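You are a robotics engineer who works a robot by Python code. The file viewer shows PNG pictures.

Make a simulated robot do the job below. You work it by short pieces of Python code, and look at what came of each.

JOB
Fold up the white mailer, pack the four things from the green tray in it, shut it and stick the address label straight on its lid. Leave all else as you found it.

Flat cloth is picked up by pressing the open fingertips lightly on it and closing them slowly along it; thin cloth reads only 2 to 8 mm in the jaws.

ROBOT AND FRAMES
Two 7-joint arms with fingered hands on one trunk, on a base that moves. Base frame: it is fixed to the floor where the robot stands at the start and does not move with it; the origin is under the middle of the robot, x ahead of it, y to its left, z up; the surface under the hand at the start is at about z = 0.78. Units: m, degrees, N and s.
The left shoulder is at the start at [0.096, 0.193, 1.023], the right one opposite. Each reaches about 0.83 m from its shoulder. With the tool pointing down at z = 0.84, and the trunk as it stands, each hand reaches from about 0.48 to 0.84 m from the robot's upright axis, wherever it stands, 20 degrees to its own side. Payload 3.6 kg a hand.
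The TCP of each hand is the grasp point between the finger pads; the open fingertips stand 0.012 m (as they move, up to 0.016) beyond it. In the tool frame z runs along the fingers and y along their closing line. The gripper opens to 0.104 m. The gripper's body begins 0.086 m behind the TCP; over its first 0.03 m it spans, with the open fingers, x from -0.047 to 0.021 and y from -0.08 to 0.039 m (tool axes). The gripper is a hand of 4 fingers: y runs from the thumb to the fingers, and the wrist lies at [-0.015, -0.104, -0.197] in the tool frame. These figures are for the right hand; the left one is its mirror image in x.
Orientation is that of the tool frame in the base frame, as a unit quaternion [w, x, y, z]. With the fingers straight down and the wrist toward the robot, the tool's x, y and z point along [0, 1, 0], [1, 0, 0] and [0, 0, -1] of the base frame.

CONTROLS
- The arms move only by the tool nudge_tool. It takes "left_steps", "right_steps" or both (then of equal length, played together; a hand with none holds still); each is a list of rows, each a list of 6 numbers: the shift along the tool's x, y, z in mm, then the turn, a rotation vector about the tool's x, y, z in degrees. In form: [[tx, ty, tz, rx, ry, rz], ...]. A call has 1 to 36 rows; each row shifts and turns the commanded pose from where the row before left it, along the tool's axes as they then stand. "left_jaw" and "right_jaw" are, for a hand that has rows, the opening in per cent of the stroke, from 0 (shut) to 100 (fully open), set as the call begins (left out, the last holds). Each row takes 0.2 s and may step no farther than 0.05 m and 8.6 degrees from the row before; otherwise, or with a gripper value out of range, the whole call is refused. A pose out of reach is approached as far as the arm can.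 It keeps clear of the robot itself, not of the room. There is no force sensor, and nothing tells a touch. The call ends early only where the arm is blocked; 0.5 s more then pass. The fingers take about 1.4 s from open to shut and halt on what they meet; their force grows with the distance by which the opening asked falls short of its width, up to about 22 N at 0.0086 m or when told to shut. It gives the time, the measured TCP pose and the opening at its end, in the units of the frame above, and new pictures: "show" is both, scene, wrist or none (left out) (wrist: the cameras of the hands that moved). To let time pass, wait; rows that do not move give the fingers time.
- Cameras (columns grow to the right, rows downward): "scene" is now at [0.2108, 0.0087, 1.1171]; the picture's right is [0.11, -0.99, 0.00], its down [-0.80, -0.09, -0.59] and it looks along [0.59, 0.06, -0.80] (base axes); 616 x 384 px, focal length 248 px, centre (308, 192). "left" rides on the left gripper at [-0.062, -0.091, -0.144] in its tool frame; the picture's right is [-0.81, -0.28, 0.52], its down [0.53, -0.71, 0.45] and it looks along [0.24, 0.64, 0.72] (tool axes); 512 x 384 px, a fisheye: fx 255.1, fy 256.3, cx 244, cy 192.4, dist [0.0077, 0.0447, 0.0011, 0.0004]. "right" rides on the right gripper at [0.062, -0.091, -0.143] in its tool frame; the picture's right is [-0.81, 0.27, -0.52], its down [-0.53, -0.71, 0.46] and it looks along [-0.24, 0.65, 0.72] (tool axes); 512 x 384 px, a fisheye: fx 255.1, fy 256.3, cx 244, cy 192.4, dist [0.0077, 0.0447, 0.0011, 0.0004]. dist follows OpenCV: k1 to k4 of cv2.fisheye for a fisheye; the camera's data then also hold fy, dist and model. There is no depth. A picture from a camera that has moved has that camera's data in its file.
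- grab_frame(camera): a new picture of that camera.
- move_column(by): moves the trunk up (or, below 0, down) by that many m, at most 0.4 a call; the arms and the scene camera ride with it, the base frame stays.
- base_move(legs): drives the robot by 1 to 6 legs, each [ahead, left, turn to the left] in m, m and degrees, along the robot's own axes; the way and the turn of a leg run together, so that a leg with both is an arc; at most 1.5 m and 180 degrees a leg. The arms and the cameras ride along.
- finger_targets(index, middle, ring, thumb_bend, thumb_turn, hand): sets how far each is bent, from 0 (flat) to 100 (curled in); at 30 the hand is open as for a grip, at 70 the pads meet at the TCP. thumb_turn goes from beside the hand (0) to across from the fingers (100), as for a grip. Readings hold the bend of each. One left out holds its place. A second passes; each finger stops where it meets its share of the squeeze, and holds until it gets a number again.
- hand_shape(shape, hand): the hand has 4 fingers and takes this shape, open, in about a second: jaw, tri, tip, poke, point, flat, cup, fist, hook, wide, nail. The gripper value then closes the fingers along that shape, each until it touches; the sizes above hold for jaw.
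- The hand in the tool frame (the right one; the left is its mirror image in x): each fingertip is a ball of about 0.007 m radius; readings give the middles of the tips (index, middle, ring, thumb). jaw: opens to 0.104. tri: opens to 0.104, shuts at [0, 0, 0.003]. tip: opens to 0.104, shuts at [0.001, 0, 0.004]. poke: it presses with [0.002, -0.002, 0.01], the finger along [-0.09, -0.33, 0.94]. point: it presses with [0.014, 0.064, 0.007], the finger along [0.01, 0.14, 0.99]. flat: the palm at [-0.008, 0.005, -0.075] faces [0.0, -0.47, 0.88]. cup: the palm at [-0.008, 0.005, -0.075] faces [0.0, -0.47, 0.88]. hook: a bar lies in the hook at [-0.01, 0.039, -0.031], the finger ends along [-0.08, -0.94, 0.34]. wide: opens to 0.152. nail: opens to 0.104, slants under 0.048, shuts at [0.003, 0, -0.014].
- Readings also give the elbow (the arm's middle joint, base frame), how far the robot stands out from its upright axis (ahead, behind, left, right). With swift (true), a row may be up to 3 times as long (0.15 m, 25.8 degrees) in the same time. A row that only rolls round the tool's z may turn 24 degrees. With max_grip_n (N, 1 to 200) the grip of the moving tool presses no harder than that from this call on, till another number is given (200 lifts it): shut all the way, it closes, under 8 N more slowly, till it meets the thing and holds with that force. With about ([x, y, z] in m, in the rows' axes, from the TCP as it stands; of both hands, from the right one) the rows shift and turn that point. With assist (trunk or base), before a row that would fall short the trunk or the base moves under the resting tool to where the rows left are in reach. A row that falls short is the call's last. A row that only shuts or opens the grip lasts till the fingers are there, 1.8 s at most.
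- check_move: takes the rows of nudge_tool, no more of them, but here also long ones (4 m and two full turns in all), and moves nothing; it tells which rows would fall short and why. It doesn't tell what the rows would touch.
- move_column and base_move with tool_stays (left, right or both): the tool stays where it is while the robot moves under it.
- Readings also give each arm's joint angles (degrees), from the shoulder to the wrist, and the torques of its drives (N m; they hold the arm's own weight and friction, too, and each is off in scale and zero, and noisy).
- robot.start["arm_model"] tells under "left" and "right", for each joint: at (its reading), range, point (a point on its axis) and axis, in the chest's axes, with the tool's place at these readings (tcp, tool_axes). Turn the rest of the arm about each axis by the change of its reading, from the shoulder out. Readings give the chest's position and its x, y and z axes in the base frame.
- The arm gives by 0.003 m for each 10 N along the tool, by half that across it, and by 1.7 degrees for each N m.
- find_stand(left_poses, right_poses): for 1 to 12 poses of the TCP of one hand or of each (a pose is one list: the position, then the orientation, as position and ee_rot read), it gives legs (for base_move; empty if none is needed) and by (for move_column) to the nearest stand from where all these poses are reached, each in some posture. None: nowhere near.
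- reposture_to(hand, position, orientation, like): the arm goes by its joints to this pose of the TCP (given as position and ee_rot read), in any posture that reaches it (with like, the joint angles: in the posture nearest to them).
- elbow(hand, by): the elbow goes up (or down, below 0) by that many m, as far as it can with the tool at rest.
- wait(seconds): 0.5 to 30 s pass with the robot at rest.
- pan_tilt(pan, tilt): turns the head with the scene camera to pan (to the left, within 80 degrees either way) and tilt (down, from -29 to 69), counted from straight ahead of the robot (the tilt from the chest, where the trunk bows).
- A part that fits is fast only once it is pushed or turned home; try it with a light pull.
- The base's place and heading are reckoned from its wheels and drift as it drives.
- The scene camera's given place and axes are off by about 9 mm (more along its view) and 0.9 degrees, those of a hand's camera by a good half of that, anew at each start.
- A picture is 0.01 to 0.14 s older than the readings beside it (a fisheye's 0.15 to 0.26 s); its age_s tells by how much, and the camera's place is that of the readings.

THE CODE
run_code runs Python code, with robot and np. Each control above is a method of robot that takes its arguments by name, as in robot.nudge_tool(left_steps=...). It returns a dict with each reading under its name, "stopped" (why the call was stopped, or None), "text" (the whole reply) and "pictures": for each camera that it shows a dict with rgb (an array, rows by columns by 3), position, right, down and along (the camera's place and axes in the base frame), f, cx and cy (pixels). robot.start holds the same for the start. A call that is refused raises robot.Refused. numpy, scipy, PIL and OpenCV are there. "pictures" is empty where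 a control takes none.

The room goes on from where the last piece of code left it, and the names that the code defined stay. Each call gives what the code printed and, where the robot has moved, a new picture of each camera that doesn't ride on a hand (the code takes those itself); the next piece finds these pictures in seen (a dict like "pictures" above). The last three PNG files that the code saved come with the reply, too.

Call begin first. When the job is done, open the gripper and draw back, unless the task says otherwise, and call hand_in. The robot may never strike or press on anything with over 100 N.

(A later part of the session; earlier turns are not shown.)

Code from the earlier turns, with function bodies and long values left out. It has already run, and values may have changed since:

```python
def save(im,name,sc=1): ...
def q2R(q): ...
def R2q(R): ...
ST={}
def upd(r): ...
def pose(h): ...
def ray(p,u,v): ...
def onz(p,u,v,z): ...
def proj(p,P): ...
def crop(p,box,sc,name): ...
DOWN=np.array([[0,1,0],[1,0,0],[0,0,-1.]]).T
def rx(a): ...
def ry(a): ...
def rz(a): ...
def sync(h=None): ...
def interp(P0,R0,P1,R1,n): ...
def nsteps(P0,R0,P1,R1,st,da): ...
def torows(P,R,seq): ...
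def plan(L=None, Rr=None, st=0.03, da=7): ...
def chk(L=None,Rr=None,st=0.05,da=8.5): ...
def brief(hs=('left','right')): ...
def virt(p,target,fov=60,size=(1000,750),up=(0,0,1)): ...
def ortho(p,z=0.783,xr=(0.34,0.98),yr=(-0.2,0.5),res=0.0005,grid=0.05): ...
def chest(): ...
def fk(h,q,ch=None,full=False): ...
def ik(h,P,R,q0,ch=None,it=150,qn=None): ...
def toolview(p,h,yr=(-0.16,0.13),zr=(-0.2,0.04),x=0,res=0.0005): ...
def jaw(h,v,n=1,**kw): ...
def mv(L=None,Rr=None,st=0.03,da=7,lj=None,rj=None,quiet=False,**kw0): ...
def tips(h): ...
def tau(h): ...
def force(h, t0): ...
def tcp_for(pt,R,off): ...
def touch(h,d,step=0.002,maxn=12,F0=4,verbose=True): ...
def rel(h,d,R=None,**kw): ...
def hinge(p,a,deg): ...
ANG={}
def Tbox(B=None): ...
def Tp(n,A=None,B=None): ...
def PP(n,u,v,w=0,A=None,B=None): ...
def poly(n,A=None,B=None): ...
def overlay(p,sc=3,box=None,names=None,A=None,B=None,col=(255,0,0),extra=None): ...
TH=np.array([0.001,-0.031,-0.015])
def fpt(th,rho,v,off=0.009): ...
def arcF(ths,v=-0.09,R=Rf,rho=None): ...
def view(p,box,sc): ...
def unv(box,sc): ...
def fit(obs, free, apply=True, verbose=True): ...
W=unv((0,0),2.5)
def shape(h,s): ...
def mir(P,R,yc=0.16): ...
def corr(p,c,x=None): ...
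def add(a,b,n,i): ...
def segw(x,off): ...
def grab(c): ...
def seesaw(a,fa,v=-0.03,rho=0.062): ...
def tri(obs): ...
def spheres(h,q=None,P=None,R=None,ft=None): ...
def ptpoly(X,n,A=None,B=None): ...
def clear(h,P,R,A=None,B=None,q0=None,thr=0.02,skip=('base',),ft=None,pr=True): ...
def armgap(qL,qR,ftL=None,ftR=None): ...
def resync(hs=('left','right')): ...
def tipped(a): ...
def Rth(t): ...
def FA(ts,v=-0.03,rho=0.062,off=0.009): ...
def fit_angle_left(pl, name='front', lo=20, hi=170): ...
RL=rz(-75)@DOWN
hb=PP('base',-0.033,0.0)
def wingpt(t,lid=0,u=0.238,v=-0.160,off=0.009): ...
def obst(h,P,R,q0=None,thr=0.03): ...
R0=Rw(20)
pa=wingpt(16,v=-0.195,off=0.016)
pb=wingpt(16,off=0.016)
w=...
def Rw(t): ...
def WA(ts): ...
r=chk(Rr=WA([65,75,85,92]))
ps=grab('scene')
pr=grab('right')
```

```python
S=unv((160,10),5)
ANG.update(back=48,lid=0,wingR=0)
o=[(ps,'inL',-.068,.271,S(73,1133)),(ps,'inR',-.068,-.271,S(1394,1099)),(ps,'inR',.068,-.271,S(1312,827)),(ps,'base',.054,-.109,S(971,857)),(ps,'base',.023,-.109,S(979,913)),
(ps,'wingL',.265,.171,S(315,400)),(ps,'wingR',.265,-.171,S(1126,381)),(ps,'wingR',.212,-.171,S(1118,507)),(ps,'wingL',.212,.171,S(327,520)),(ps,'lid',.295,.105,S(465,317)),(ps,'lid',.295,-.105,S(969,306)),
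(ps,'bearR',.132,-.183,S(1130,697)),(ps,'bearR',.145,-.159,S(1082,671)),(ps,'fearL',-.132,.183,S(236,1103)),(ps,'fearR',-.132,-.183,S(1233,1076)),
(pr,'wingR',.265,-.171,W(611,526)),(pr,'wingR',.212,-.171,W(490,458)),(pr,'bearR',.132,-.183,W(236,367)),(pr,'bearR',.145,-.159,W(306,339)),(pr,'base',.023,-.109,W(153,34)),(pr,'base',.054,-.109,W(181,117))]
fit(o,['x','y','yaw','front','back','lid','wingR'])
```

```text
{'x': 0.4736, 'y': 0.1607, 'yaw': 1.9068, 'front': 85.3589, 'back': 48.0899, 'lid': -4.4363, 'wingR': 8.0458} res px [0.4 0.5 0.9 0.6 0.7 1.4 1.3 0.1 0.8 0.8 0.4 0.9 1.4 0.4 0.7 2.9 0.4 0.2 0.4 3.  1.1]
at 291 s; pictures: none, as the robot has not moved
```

```python
def Rw(t): return ry(-min(t,100))@rz(80)@ry(-10)@DOWN
ANG['wingR']=0
def WA(ts): return [(tcp_for(wingpt(t,np.interp(t,[48,70,90],[-4,10,14]),v=-0.157),Rw(t+8),TH),Rw(t+8)) for t in ts]
for t in(92,102,110):
    P,R=WA([t])[0];A=dict(ANG,back=t-4,lid=10,wingR=22)
    qR,_=clear('right',P,R,A,thr=0.012);qL,_=clear('left',*pose('left'),A,thr=0.02);print(obst('right',P,R),armgap(qL,qR))
R0=Rw(50)
pa=wingpt(48,-4,v=-0.195,off=0.014);pb=wingpt(48,-4,v=-0.158,off=0.014)
w=[(tcp_for(pa,R0,TH),R0),(tcp_for(pb,R0,TH),R0)]
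r=chk(Rr=w+WA([52,60,70,80,90,100,110]))
if 'every row' in r['text']:
    mv(Rr=w[:1]);mv(Rr=w[1:]+WA([52,60,70,80,90,100,109]),st=0.012)
    A=dict(ANG,back=105,lid=10)
    pr=grab('right');ps=grab('scene');a1=overlay(pr,1.8,A=A);b1=overlay(ps,2,(100,0,520,280),A=A)
    mv(Rr=WA([100,90,80,70,62]),st=0.012)
    rel('right',[0,-0.04,0.0],st=0.01)
    A=dict(ANG,back=65,lid=-2)
    pr=grab('right');ps=grab('scene');save(np.hstack([a1,overlay(pr,1.8,A=A)]),'r.png');save(np.hstack([b1,overlay(ps,2,(100,0,520,280),A=A)]),'a.png')
```

```text
right ik 0.0002 [  15.    3.   11.  117.  101.  -54. -171.] {'thumb-wingR': -5}
left ik 0.0000 [ 100.   40. -107.  119.   54.  -36.   15.] {'thumb-front': 18}
{} (78, 'palm', 'palm')
right ik 0.0001 [  13.   -9.   20.  121.   96.  -68. -171.] {'ring-wingR': 10, 'thumb-wingR': -5}
left ik 0.0000 [ 100.   40. -107.  119.   54.  -36.   15.] {'wrist-tuck': 19, 'thumb-front': 18}
{} (74, 'palm', 'palm')
right ik 0.0040 [  16.  -22.   31.  123.   91.  -83. -171.] {'middle-wingR': 10, 'ring-wingR': 5, 'thumb-wingR': -5}
left ik 0.0000 [ 100.   40. -107.  119.   54.  -36.   15.] {'fore3-lid': 20, 'fore3-tuck': 11, 'fore3-wingL': 19, 'wrist-lid': -8, 'wrist-tuck': -14, 'wrist-wingL': -3, 'cuff-lid': 11, 'thumb-front': 18}
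{'cam-table': 25} (69, 'palm', 'index')
right hand would fall short: row 14 (row 14: the arm would meet the robot's body; short by 0.016 m and 0.0 degrees; another posture of the arm reaches the last pose; with assist the robot looks for a place from which the rows are in reach)
right fingertips at the last pose, as now bent (base frame): [[0.451, 0.017, 0.923], [0.449, 0.024, 0.938], [0.439, 0.016, 0.952], [0.488, 0.004, 0.931]]
at 291 s; pictures: scene
```

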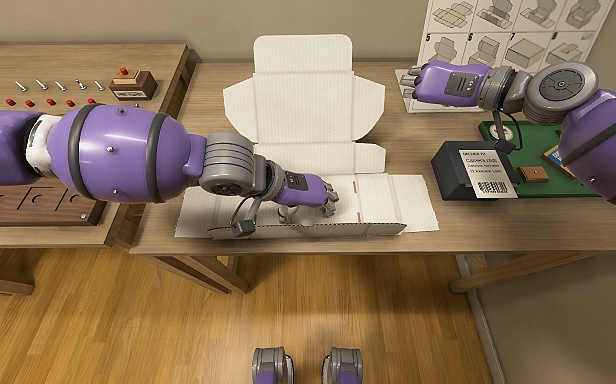

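```python
mv(Rr=[([0.58,-0.07,0.96],ry(-30)@rz(70)@ry(-10)@DOWN)])
shape('right','jaw')
upd(robot.finger_targets(index=70,middle=66,ring=62,thumb_bend=30,hand='right'));upd(robot.wait(seconds=1))
print(ST['right_fingertips'],ST['right_bend'])
IX=np.array(ST['right_fingertips'][0])
def Rb(t,p=35):
    c,s=np.cos(np.radians(p)),np.sin(np.radians(p))
    M=np.array([[c,s,0],[0,0,-1],[-s,c,0]]).T
    return Tp('back',dict(ANG,back=t))[:3,:3]@M
def BK(t,d=0.062,v=-0.100,off=0.0095,back=0):
    R=Rb(np.interp(t,[48,90,130],[52,88,113]))
    return (tcp_for(PP('back',0.075+d,v,-off,A=dict(ANG,back=t)),R,IX)-R[:,2]*back,R)
q0=ST['right_joint angles']
for t,kw in[(48,dict(off=0.015,back=0.09)),(48,dict(off=0.015,back=0.04)),(48,dict(off=0.015)),(70,{}),(90,{}),(110,{}),(128,{})]:
    P,R=BK(t,**kw);A=dict(ANG,back=t,lid=min(0,108-t))
    q0,_=clear('right',P,R,A,thr=0.012,q0=q0,skip=());qL,_=clear('left',*pose('left'),A,thr=0.012);print(t,P,obst('right',P,R,q0),armgap(qL,q0))
chk(Rr=[BK(48,off=0.015,back=0.09),BK(48,off=0.015)]+[BK(t) for t in(50,70,90,110,128)])
```

```text
right P [ 0.5801 -0.0716  0.96  ] err mm [ 0.1 -1.6  0. ] rot [-0.   0.2 -0.1] w 0.0253 q [68.3, 76.7, -48.3, 112.0, 111.9, -31.2, -70.9]
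[[0.0059, 0.0068, 0.0038], [-0.0106, 0.0133, 0.0039], [-0.0282, 0.0174, 0.0011], [0.0005, -0.0588, 0.0015]] [70.0, 66.0, 62.0, 33.0, 97.0]
right ik 0.0000 [ 84.  45. -63.  64. 109. -64.  37.] {'index-wingR': 11}
left ik 0.0000 [ 100.   40. -107.  119.   54.  -36.   15.] {}
48 [ 0.632  -0.0144  0.8613] {} (171, 'ring', 'thumb')
right ik 0.0001 [ 81.  45. -65.  72. 106. -58.  42.] {'index-bearR': 11, 'index-wingR': 6}
left ik 0.0000 [ 100.   40. -107.  119.   54.  -36.   15.] {}
48 [0.6129 0.026  0.8387] {'ring-table': 21} (123, 'ring', 'thumb')
right ik 0.0000 [ 79.  44. -67.  77. 102. -53.  47.] {'palm-wingR': 4, 'thumb0-wingR': 12, 'index-back': 7, 'index-lid': 12, 'index-bearR': 11}
left ik 0.0000 [ 100.   40. -107.  119.   54.  -36.   15.] {}
48 [0.5977 0.0583 0.8206] {'palm-table': 27, 'middle-table': 16, 'ring-table': 3} (86, 'ring', 'thumb')
right ik 0.0001 [ 72.  54. -65.  96.  93. -33.  47.] {'palm-wingR': 4, 'index-back': 1, 'index-lid': 8, 'index-bearR': 7, 'index-wingR': 10, 'middle-back': 8, 'middle-bearR': 8}
left ik 0.0000 [ 100.   40. -107.  119.   54.  -36.   15.] {}
70 [0.5749 0.0575 0.8372] {'ring-table': 21} (66, 'ring', 'thumb')
right ik 0.0001 [ 64.  60. -65. 106.  80. -15.  46.] {'palm-wingR': 4, 'index-back': 1, 'index-lid': 8, 'index-bearR': 7, 'index-wingR': 10, 'middle-back': 8, 'middle-bearR': 8, 'ring-bearR': 11}
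left ik 0.0000 [ 100.   40. -107.  119.   54.  -36.   15.] {}
90 [0.5547 0.0568 0.8421] {'ring-table': 30} (55, 'ring', 'thumb')
right ik 0.0001 [ 51.  61. -57. 110.  64.  -3.  48.] {'palm-wingR': 4, 'thumb0-wingR': 7, 'index-back': 2, 'index-lid': 8, 'index-bearR': 7, 'index-wingR': 10, 'middle-back': 6, 'middle-bearR': 6, 'ring-back': 10, 'ring-bearR': 8}
left ik 0.0000 [ 100.   40. -107.  119.   54.  -36.   15.] {'wrist-lid': 5, 'wrist-tuck': 3, 'wrist-wingL': 8}
110 [0.5337 0.0561 0.8402] {'wrist-block': 17} (48, 'middle', 'thumb')
right ik 0.0000 [ 40.  59. -52. 109.  55.   8.  43.] {'palm-wingR': 2, 'thumb0-wingR': 12, 'index-back': 1, 'index-lid': 8, 'index-bearR': 7, 'index-wingR': 9, 'middle-back': 4, 'middle-bearR': 4, 'ring-back': 8, 'ring-bearR': 4}
left ik 0.0000 [ 100.   40. -107.  119.   54.  -36.   15.] {'fore3-tuck': 10, 'wrist-lid': -13, 'wrist-tuck': -20, 'wrist-wingL': -8, 'cuff-lid': -2, 'palm-lid': 4}
128 [0.5161 0.0555 0.8322] {'wrist-block': 13, 'cuff-block': 27, 'ring-table': 29, 'thumb-table': 21} (44, 'index', 'thumb')
every row is in reach
right fingertips at the last pose, as now bent (base frame): [[0.522, 0.062, 0.837], [0.533, 0.053, 0.827], [0.542, 0.041, 0.817], [0.462, 0.056, 0.81]]
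at 296 s; pictures: scene
```

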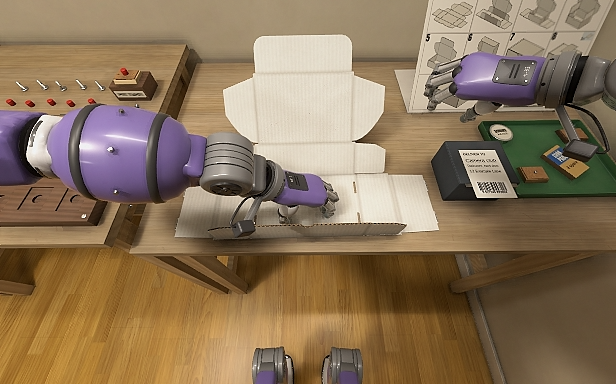

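```python
def BK(t,d=0.060,v=-0.102,off=0.0095,back=0):
    R=Rb(np.interp(t,[48,90,130],[47,88,110]),np.interp(t,[48,90,120],[35,37,41]))
    return (tcp_for(PP('back',0.075+d,v,-off,A=dict(ANG,back=t)),R,IX)-R[:,2]*back,R)
for t in(110,128): print(obst('right',*BK(t),q0))
mv(Rr=[BK(48,off=0.014,back=0.11),BK(48,off=0.014,back=0.06)])
pr=grab('right');a0=overlay(pr,1.8)
mv(Rr=[BK(48,off=0.013)],st=0.012)
pr=grab('right');a1=overlay(pr,1.8)
save(np.hstack([a0,a1]),'r.png')
```

```text
{}
{'wrist-block': 29, 'ring-table': 28, 'thumb-table': 23}
right P [0.6241 0.0079 0.8469] err mm [3.1 0.  1.3] rot [ 0.1  0.1 -0. ] w 0.0514 q [84.6, 42.0, -64.5, 63.6, 108.4, -65.6, 40.8]
right P [0.5979 0.0554 0.8212] err mm [ 2.7 -0.8  0.1] rot [ 0.2 -0.1  0.1] w 0.0513 q [81.4, 42.1, -68.2, 73.0, 105.2, -57.2, 47.8]
at 303 s; pictures: scene, r.png
```

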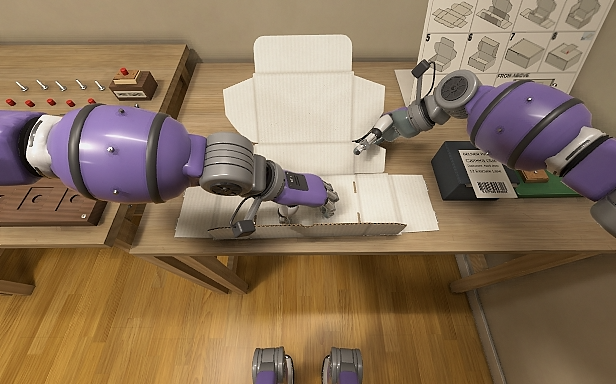

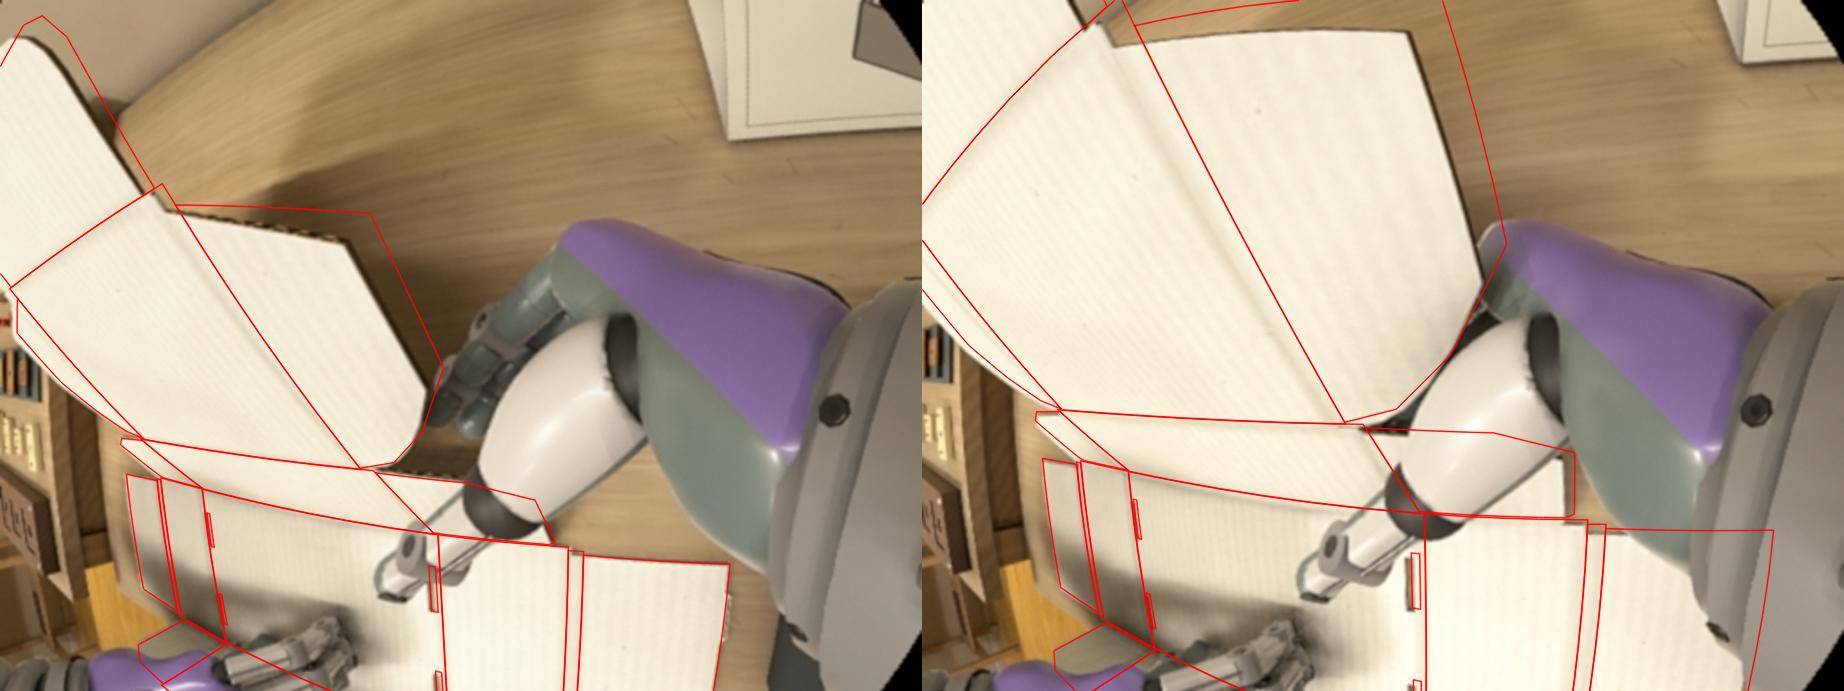

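```python
ANG['wingR']=9
rel('left',[0,0,-0.001])
mv(Rr=[BK(t) for t in(50,60,70,80,90,100,108)],st=0.008)
A=dict(ANG,back=106,lid=0)
pr=grab('right');ps=grab('scene');pl=grab('left');print(ST['right_fingertips'])
save(np.hstack([overlay(pl,1.8,A=A),overlay(pr,1.8,A=A)]),'r.png');save(overlay(ps,3,(100,0,520,280),A=A),'a.png')
```

```text
left P [0.4358 0.1589 0.7938] err mm [-0.2 -3.1  7.3] rot [-0.3 -0.5 -0.3] w 0.0703 q [100.5, 40.4, -107.1, 118.5, 54.3, -35.8, 14.6]
right P [0.5388 0.0523 0.8423] err mm [ 2.5 -1.7  2.9] rot [ 0.1 -0.2  0.2] w 0.0559 q [50.9, 60.4, -54.1, 111.7, 51.6, -11.8, 59.7]
[[0.0044, 0.0115, 0.0054], [-0.0106, 0.0133, 0.0039], [-0.0274, 0.0174, -0.0002], [0.0005, -0.0588, 0.0015]]
at 306 s; pictures: scene, r.png, a.png
```

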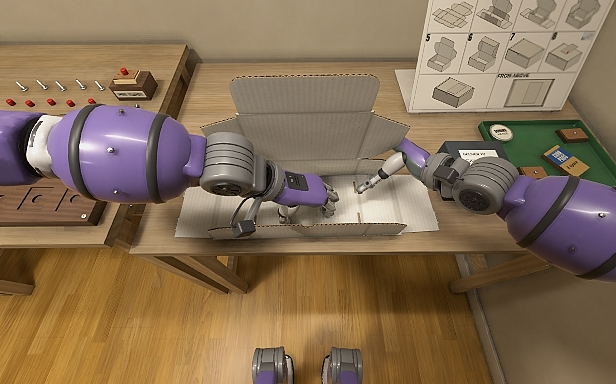

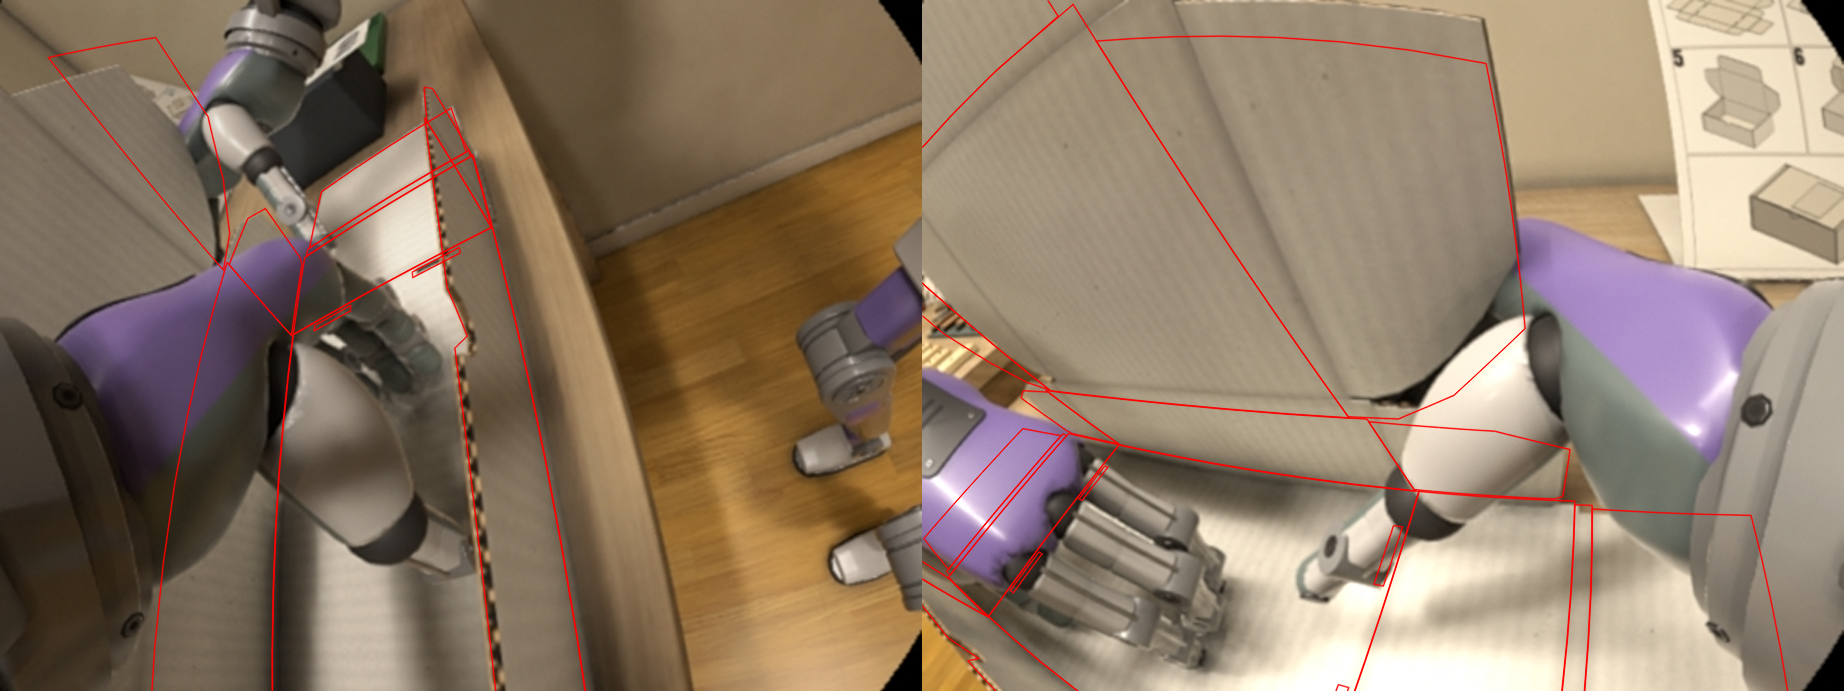

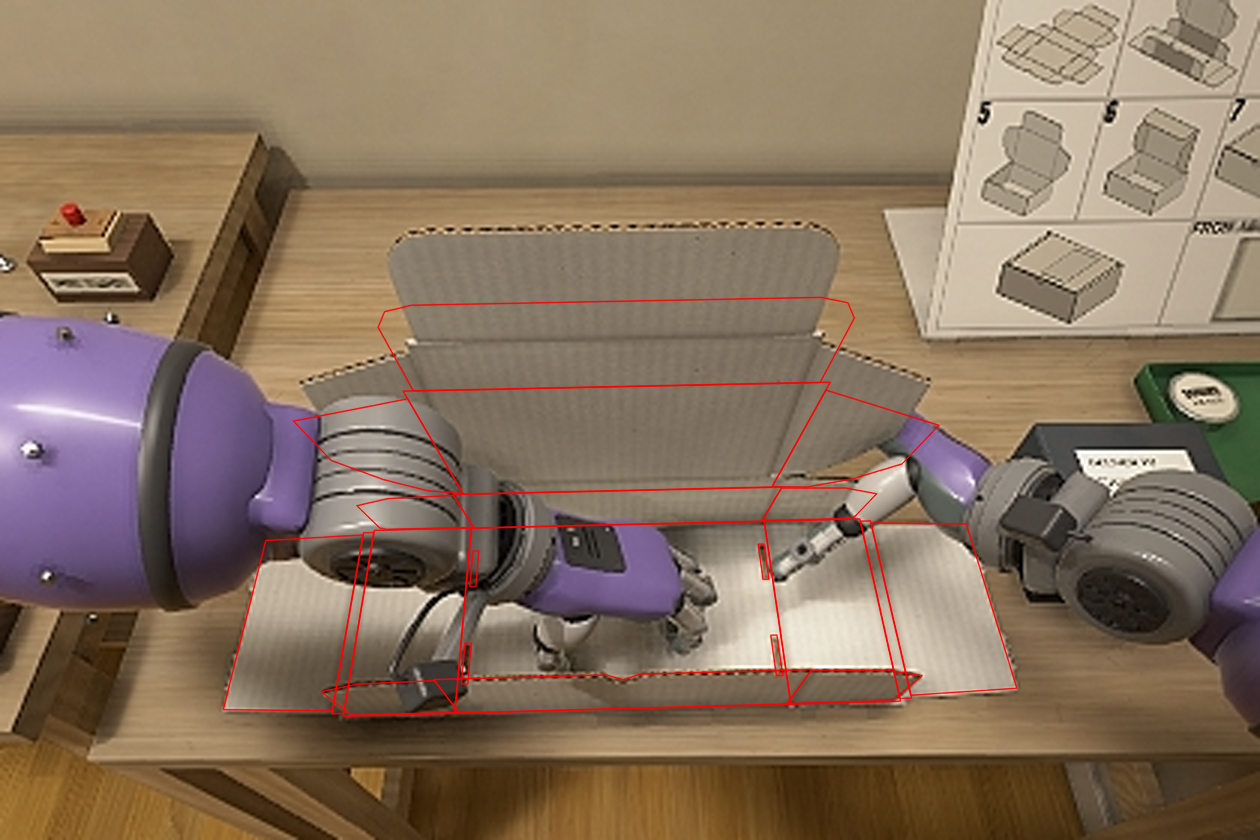

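```python
def BK(t,d=0.060,v=-0.102,off=0.0095,back=0):
    R=Rb(np.interp(t,[48,90,130,145],[47,88,110,116]),np.interp(t,[48,90,120],[35,37,41]))
    return (tcp_for(PP('back',0.075+d,v,-off,A=dict(ANG,back=t)),R,IX)-R[:,2]*back,R)
for t in(132,142):
    print(obst('right',*BK(t)));qR,_=clear('right',*BK(t),dict(ANG,back=t-10,lid=-10),thr=0.012,skip=());print(armgap(ST['left_joint angles'],qR))
mv(Rr=[BK(t) for t in(116,124,132)],st=0.006)
A=dict(ANG,back=121,lid=-10)
pr1=grab('right');ps1=grab('scene');print(ST['right_fingertips'])
a1=overlay(pr1,1.8,A=A);b1=overlay(ps1,3,(180,40,480,260),A=A)
mv(Rr=[BK(t) for t in(120,108,96,85,74)],st=0.01)
A=dict(ANG,back=84,lid=0)
pr=grab('right');ps=grab('scene')
save(np.hstack([a1,overlay(pr,1.8,A=A)]),'r.png');save(np.hstack([b1,overlay(ps,3,(180,40,480,260),A=A)]),'a.png')
```

```text
{'wrist-block': 29, 'ring-table': 28, 'thumb-table': 19}
right ik 0.0000 [ 30.  55. -37. 114.  32.  -5.  59.] {'palm-wingR': -3, 'thumb0-wingR': 11, 'index-back': -5, 'index-bearR': 3, 'index-lid': 10, 'index-wingR': 11, 'middle-bearR': -5, 'middle-back': -5, 'ring-bearR': -3, 'ring-back': 8}
(46, 'index', 'thumb')
{'ring-table': 23, 'thumb-table': 8}
right ik 0.0000 [ 25.  53. -35. 113.  28.  -0.  56.] {'palm-wingR': -2, 'thumb0-wingR': 5, 'index-bearR': 3, 'index-back': -5, 'index-lid': 10, 'index-wingR': 11, 'middle-bearR': -7, 'middle-back': -6, 'ring-bearR': -6, 'ring-back': 7, 'thumb-base': 6, 'thumb-sideR': 7}
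(47, 'index', 'thumb')
right P [0.5161 0.053  0.8333] err mm [ 2.6 -0.2  4.1] rot [ 0.3 -0.4 -0. ] w 0.0563 q [30.2, 55.3, -37.5, 113.9, 33.0, -4.4, 57.9]
[[0.0044, 0.0115, 0.0054], [-0.0111, 0.0144, 0.0041], [-0.0274, 0.0174, -0.0002], [0.0005, -0.0588, 0.0015]]
right P [0.5704 0.0539 0.8383] err mm [-0.2 -1.4  1.1] rot [0.1 0.1 0.1] w 0.0472 q [79.8, 56.6, -76.5, 97.7, 94.8, -27.7, 47.3]
at 311 s; pictures: scene, r.png, a.png
```

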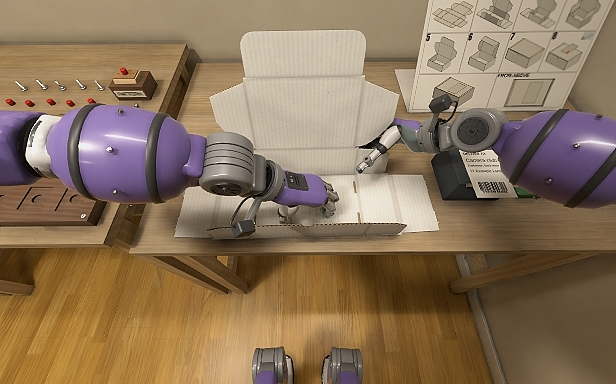

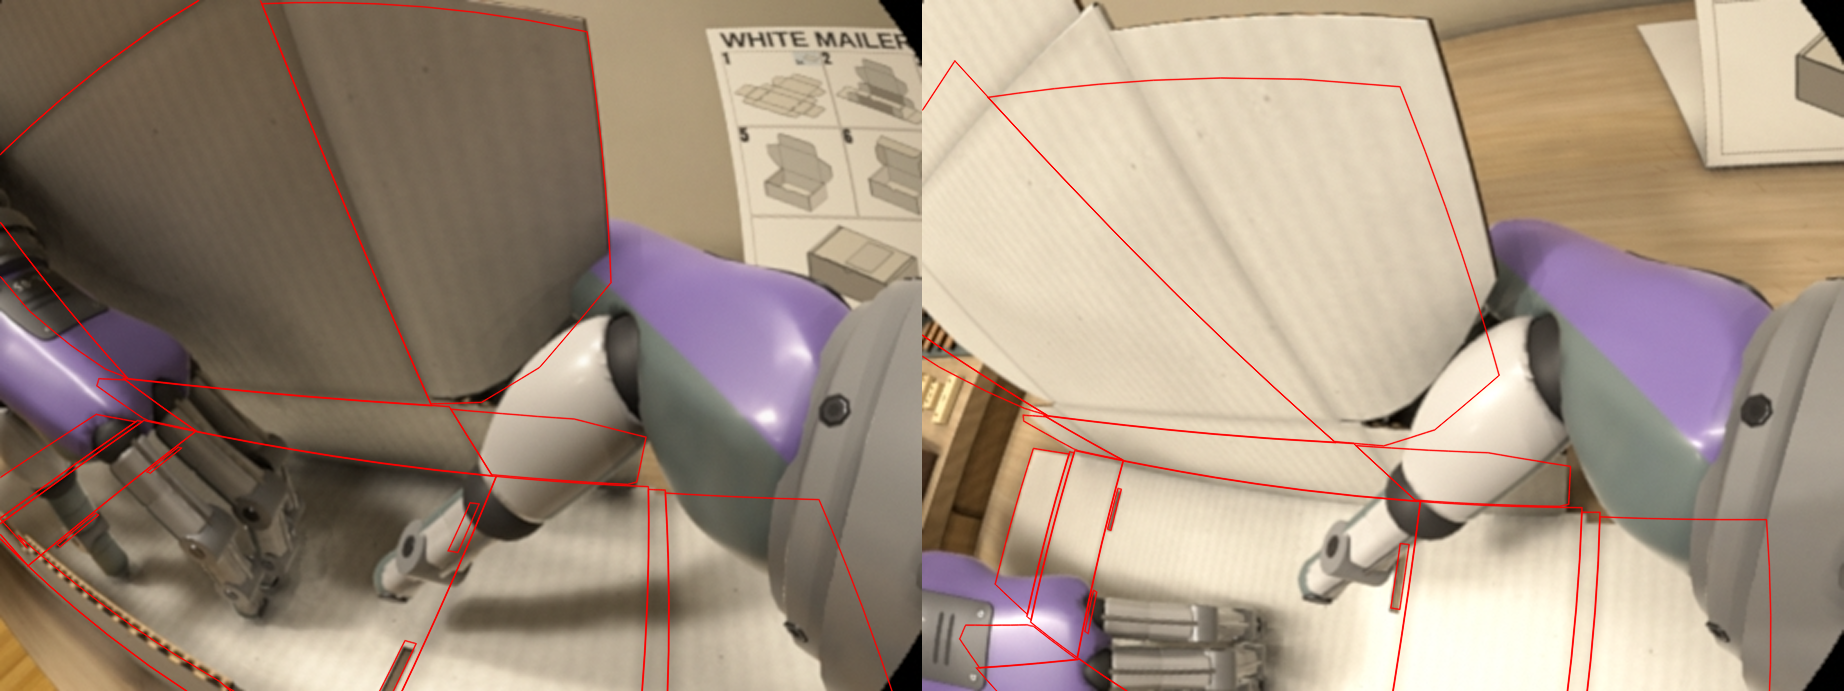

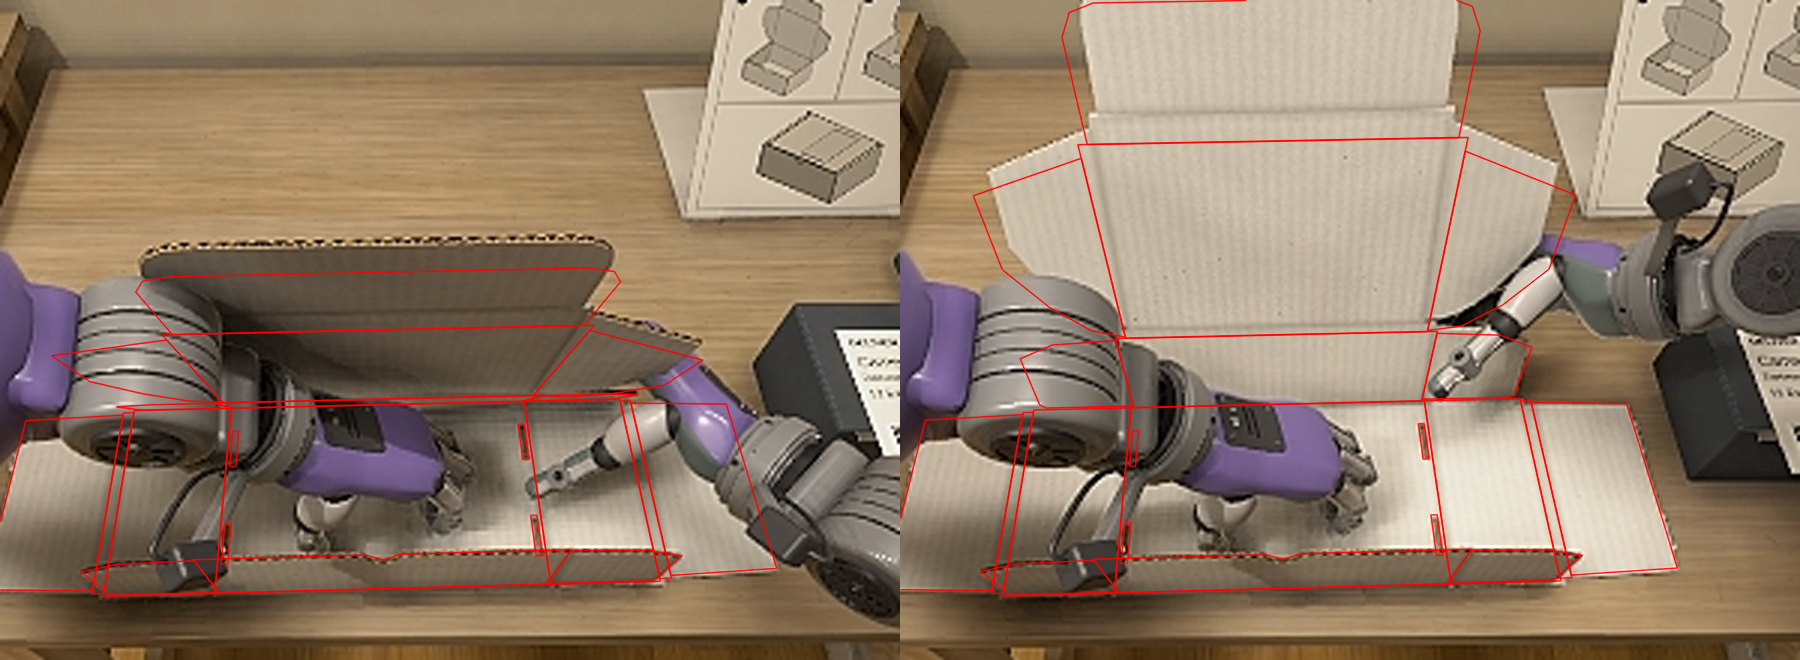

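```python
S=unv((180,40),3);W18=unv((0,0),1.8)
ANG.update(back=78,lid=-2)
fit([(pr,'lid',.15,-.105,W18(420,420)),(ps,'lid',.295,.105,S(189,113)),(ps,'lid',.295,-.105,S(555,107)),(ps,'wingL',.265,.171,S(90,172)),(ps,'lid',.15,-.105,S(528,321)),(pr,'lid',.295,-.105,W18(175,4))],['back','lid'])
upd(robot.finger_targets(thumb_bend=52,hand='right'));print(ST['right_fingertips'])
def BK(t,d=0.060,v=-0.102,off=0.0095,back=0):
    R=Rb(np.interp(t,[48,90,130,150],[47,88,110,118]),np.interp(t,[48,90,120],[35,37,41]))
    return (tcp_for(PP('back',0.075+d,v,-off,A=dict(ANG,back=t)),R,IX)-R[:,2]*back,R)
for t in(140,147):
    print(obst('right',*BK(t)));qR,_=clear('right',*BK(t),dict(ANG,back=t-14,lid=-20),thr=0.012,skip=());print(armgap(ST['left_joint angles'],qR))
mv(Rr=[BK(t) for t in(90,105,120,132,139,145)],st=0.008)
A=dict(ANG,back=130,lid=-25)
pr1=grab('right');ps1=grab('scene');print(ST['right_fingertips'])
a1=overlay(pr1,1.8,A=A);b1=overlay(ps1,3,(180,40,480,260),A=A)
mv(Rr=[BK(t) for t in(132,120,108,96,85,78)],st=0.01)
A=dict(ANG,back=86,lid=-2)
pr=grab('right');ps=grab('scene')
save(np.hstack([a1,overlay(pr,1.8,A=A)]),'r.png');save(np.hstack([b1,overlay(ps,3,(180,40,480,260),A=A)]),'a.png')
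```

```text
{'back': 77.3758, 'lid': -5.0691} res px [0.6 0.5 0.4 2.1 1.2 8.5]
[[0.004, 0.0025, 0.0032], [-0.0107, 0.0131, 0.0038], [-0.0274, 0.0174, -0.0002], [0.0038, -0.0317, 0.0032]]
{'ring-table': 24, 'thumb-table': 23}
right ik 0.0001 [ 26.  54. -36. 113.  24.  -1.  62.] {'palm-bearR': 12, 'palm-wingR': -1, 'index-back': 2, 'index-lid': 9, 'index-bearR': 1, 'index-wingR': 4, 'middle-bearR': -6, 'middle-back': -6, 'ring-bearR': -8, 'ring-back': 7}
(46, 'middle', 'thumb')
{'middle-table': 27, 'ring-table': 20, 'thumb-table': 16}
right ik 0.0002 [ 23.  52. -34. 112.  23.   2.  59.] {'palm-bearR': 12, 'palm-wingR': -1, 'index-back': 2, 'index-lid': 9, 'index-bearR': 2, 'index-wingR': 6, 'middle-bearR': -5, 'middle-back': -5, 'ring-bearR': -7, 'ring-back': 7}
(45, 'middle', 'thumb')
right P [0.508  0.0501 0.8264] err mm [ 4.7 -2.8  6.4] rot [ 0.1 -0.6 -0.2] w 0.029 q [24.2, 52.6, -33.6, 112.9, 21.0, 1.1, 62.4]
[[0.0028, 0.0118, 0.0052], [-0.0101, 0.0135, 0.0058], [-0.0274, 0.0174, -0.0002], [0.0038, -0.0317, 0.0032]]
right P [0.5667 0.0551 0.8373] err mm [-0.1 -0.1 -1.1] rot [-0.2  0.1 -0. ] w 0.0199 q [86.9, 58.4, -88.4, 100.3, 94.3, -18.6, 48.3]
at 317 s; pictures: scene, r.png, a.png
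```

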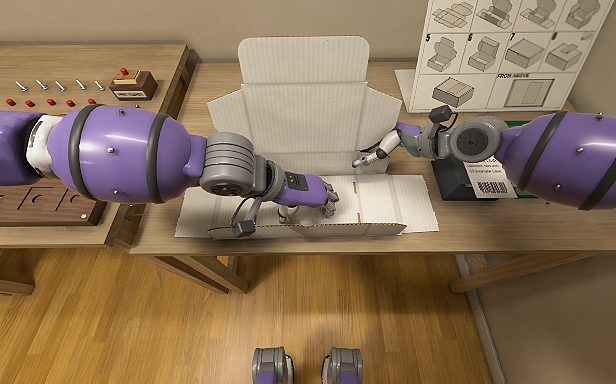

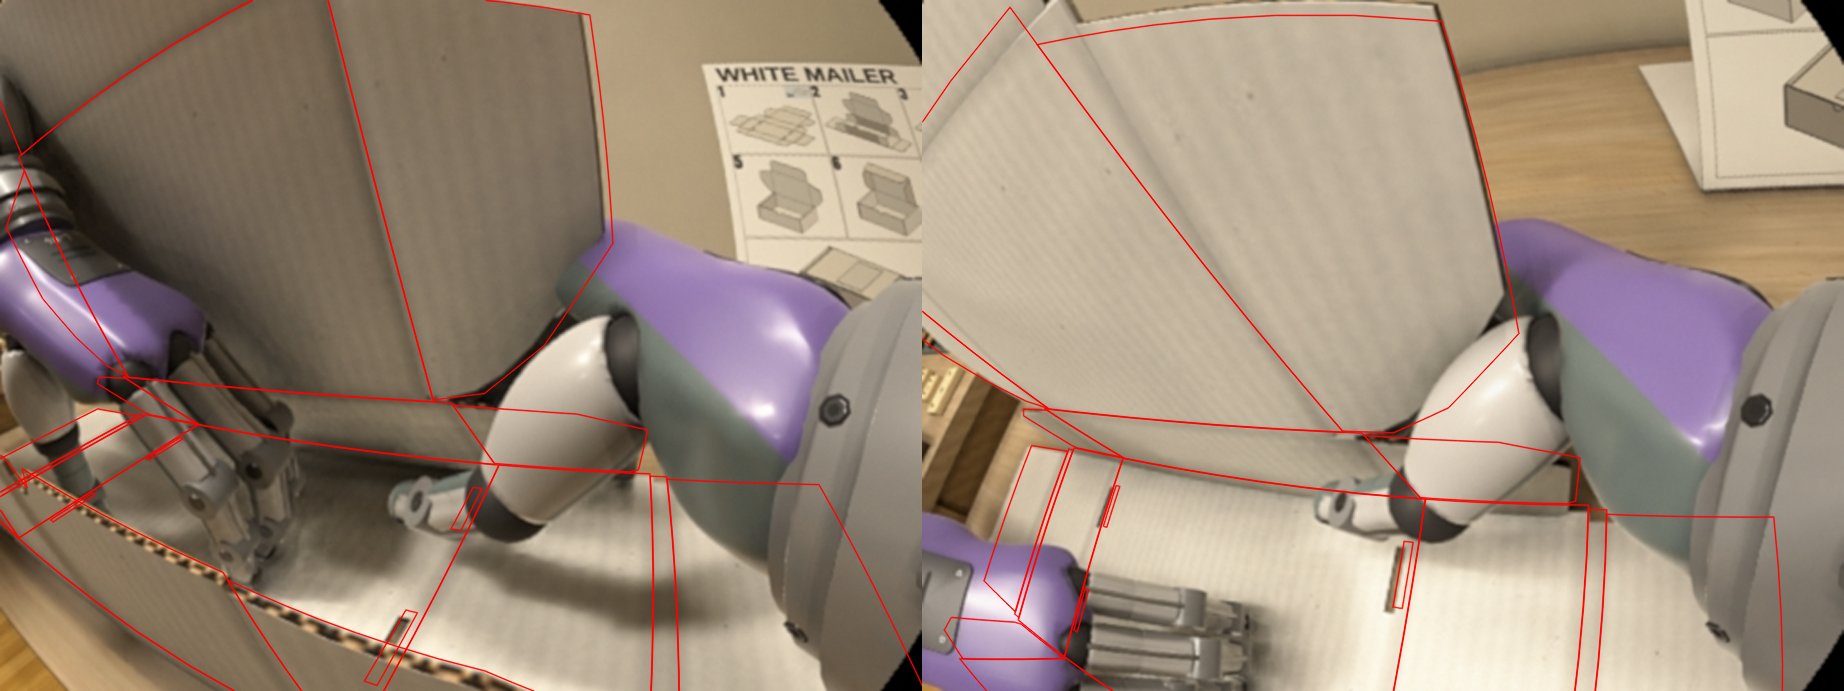

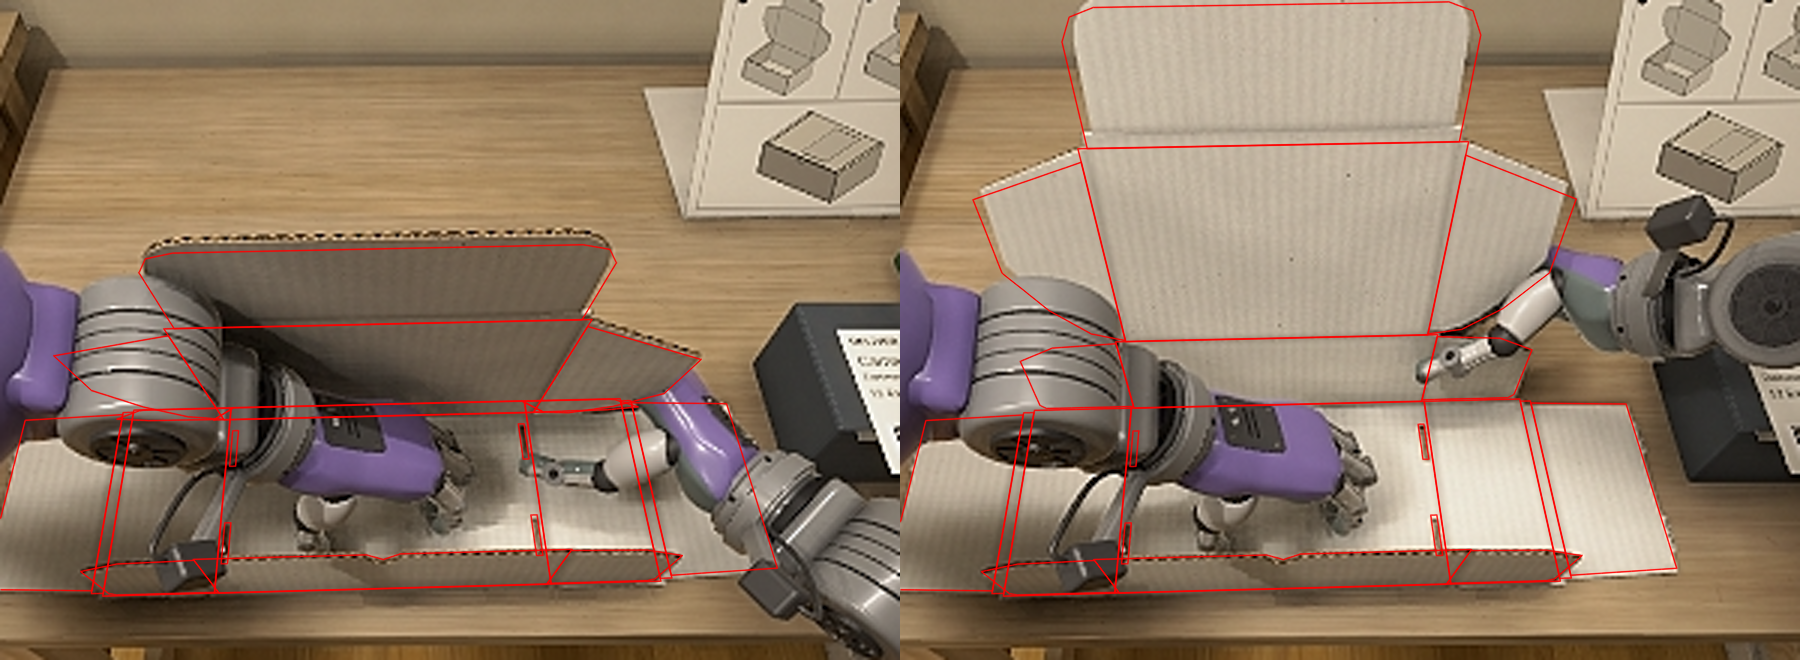

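```python
ANG.update(back=87,lid=-8)
mv(Rr=[BK(78,back=0.05),BK(78,back=0.11)],st=0.015)
shape('right','poke')
rel('left',[0,0,0.014],st=0.005)
RL=rz(-75)@DOWN
hb=PP('base',-0.012,0.035)
mv(L=[(hb+[0,0,0.02],RL)],lj=60,st=0.015)
mv(L=[(hb+[0,0,0.007],RL)],st=0.006)
mv(Rr=[([0.53,-0.05,0.93],rz(90)@ry(-20)@DOWN)])
ps=grab('scene');pr=grab('right');print(pr['position'])
save(overlay(ps,4,(160,20,460,260)),'a.png');save(overlay(pr,3),'r.png')
```

```text
right P [ 0.5856 -0.0321  0.904 ] err mm [0.4 0.7 2.1] rot [-0.3  0.2  0. ] w 0.0199 q [86.2, 67.3, -75.3, 96.3, 115.9, -33.8, 27.5]
left P [0.4373 0.1613 0.7992] err mm [ 1.3 -0.7 -1.3] rot [ 0.   0.  -0.3] w 0.0722 q [101.5, 40.9, -107.0, 119.2, 55.9, -36.6, 14.1]
left P [0.4604 0.1968 0.8021] err mm [-0.1  1.5 -0.4] rot [-0.  -0.  -0.3] w 0.0618 q [106.0, 45.6, -108.7, 117.0, 67.3, -33.2, 2.3]
left P [0.4594 0.1956 0.7941] err mm [-1.1  0.3  4.6] rot [-0.1 -0.2 -0.1] w 0.062 q [104.7, 45.2, -108.7, 116.1, 66.2, -32.6, 2.4]
right P [ 0.5312 -0.0498  0.9308] err mm [1.2 0.2 0.8] rot [ 0.3 -0.   0.2] w 0.0001 q [79.6, 62.6, -52.8, 91.1, 127.8, -72.5, -75.6]
[ 0.4662 -0.1832  1.0268]
at 328 s; pictures: scene, a.png, r.png
```

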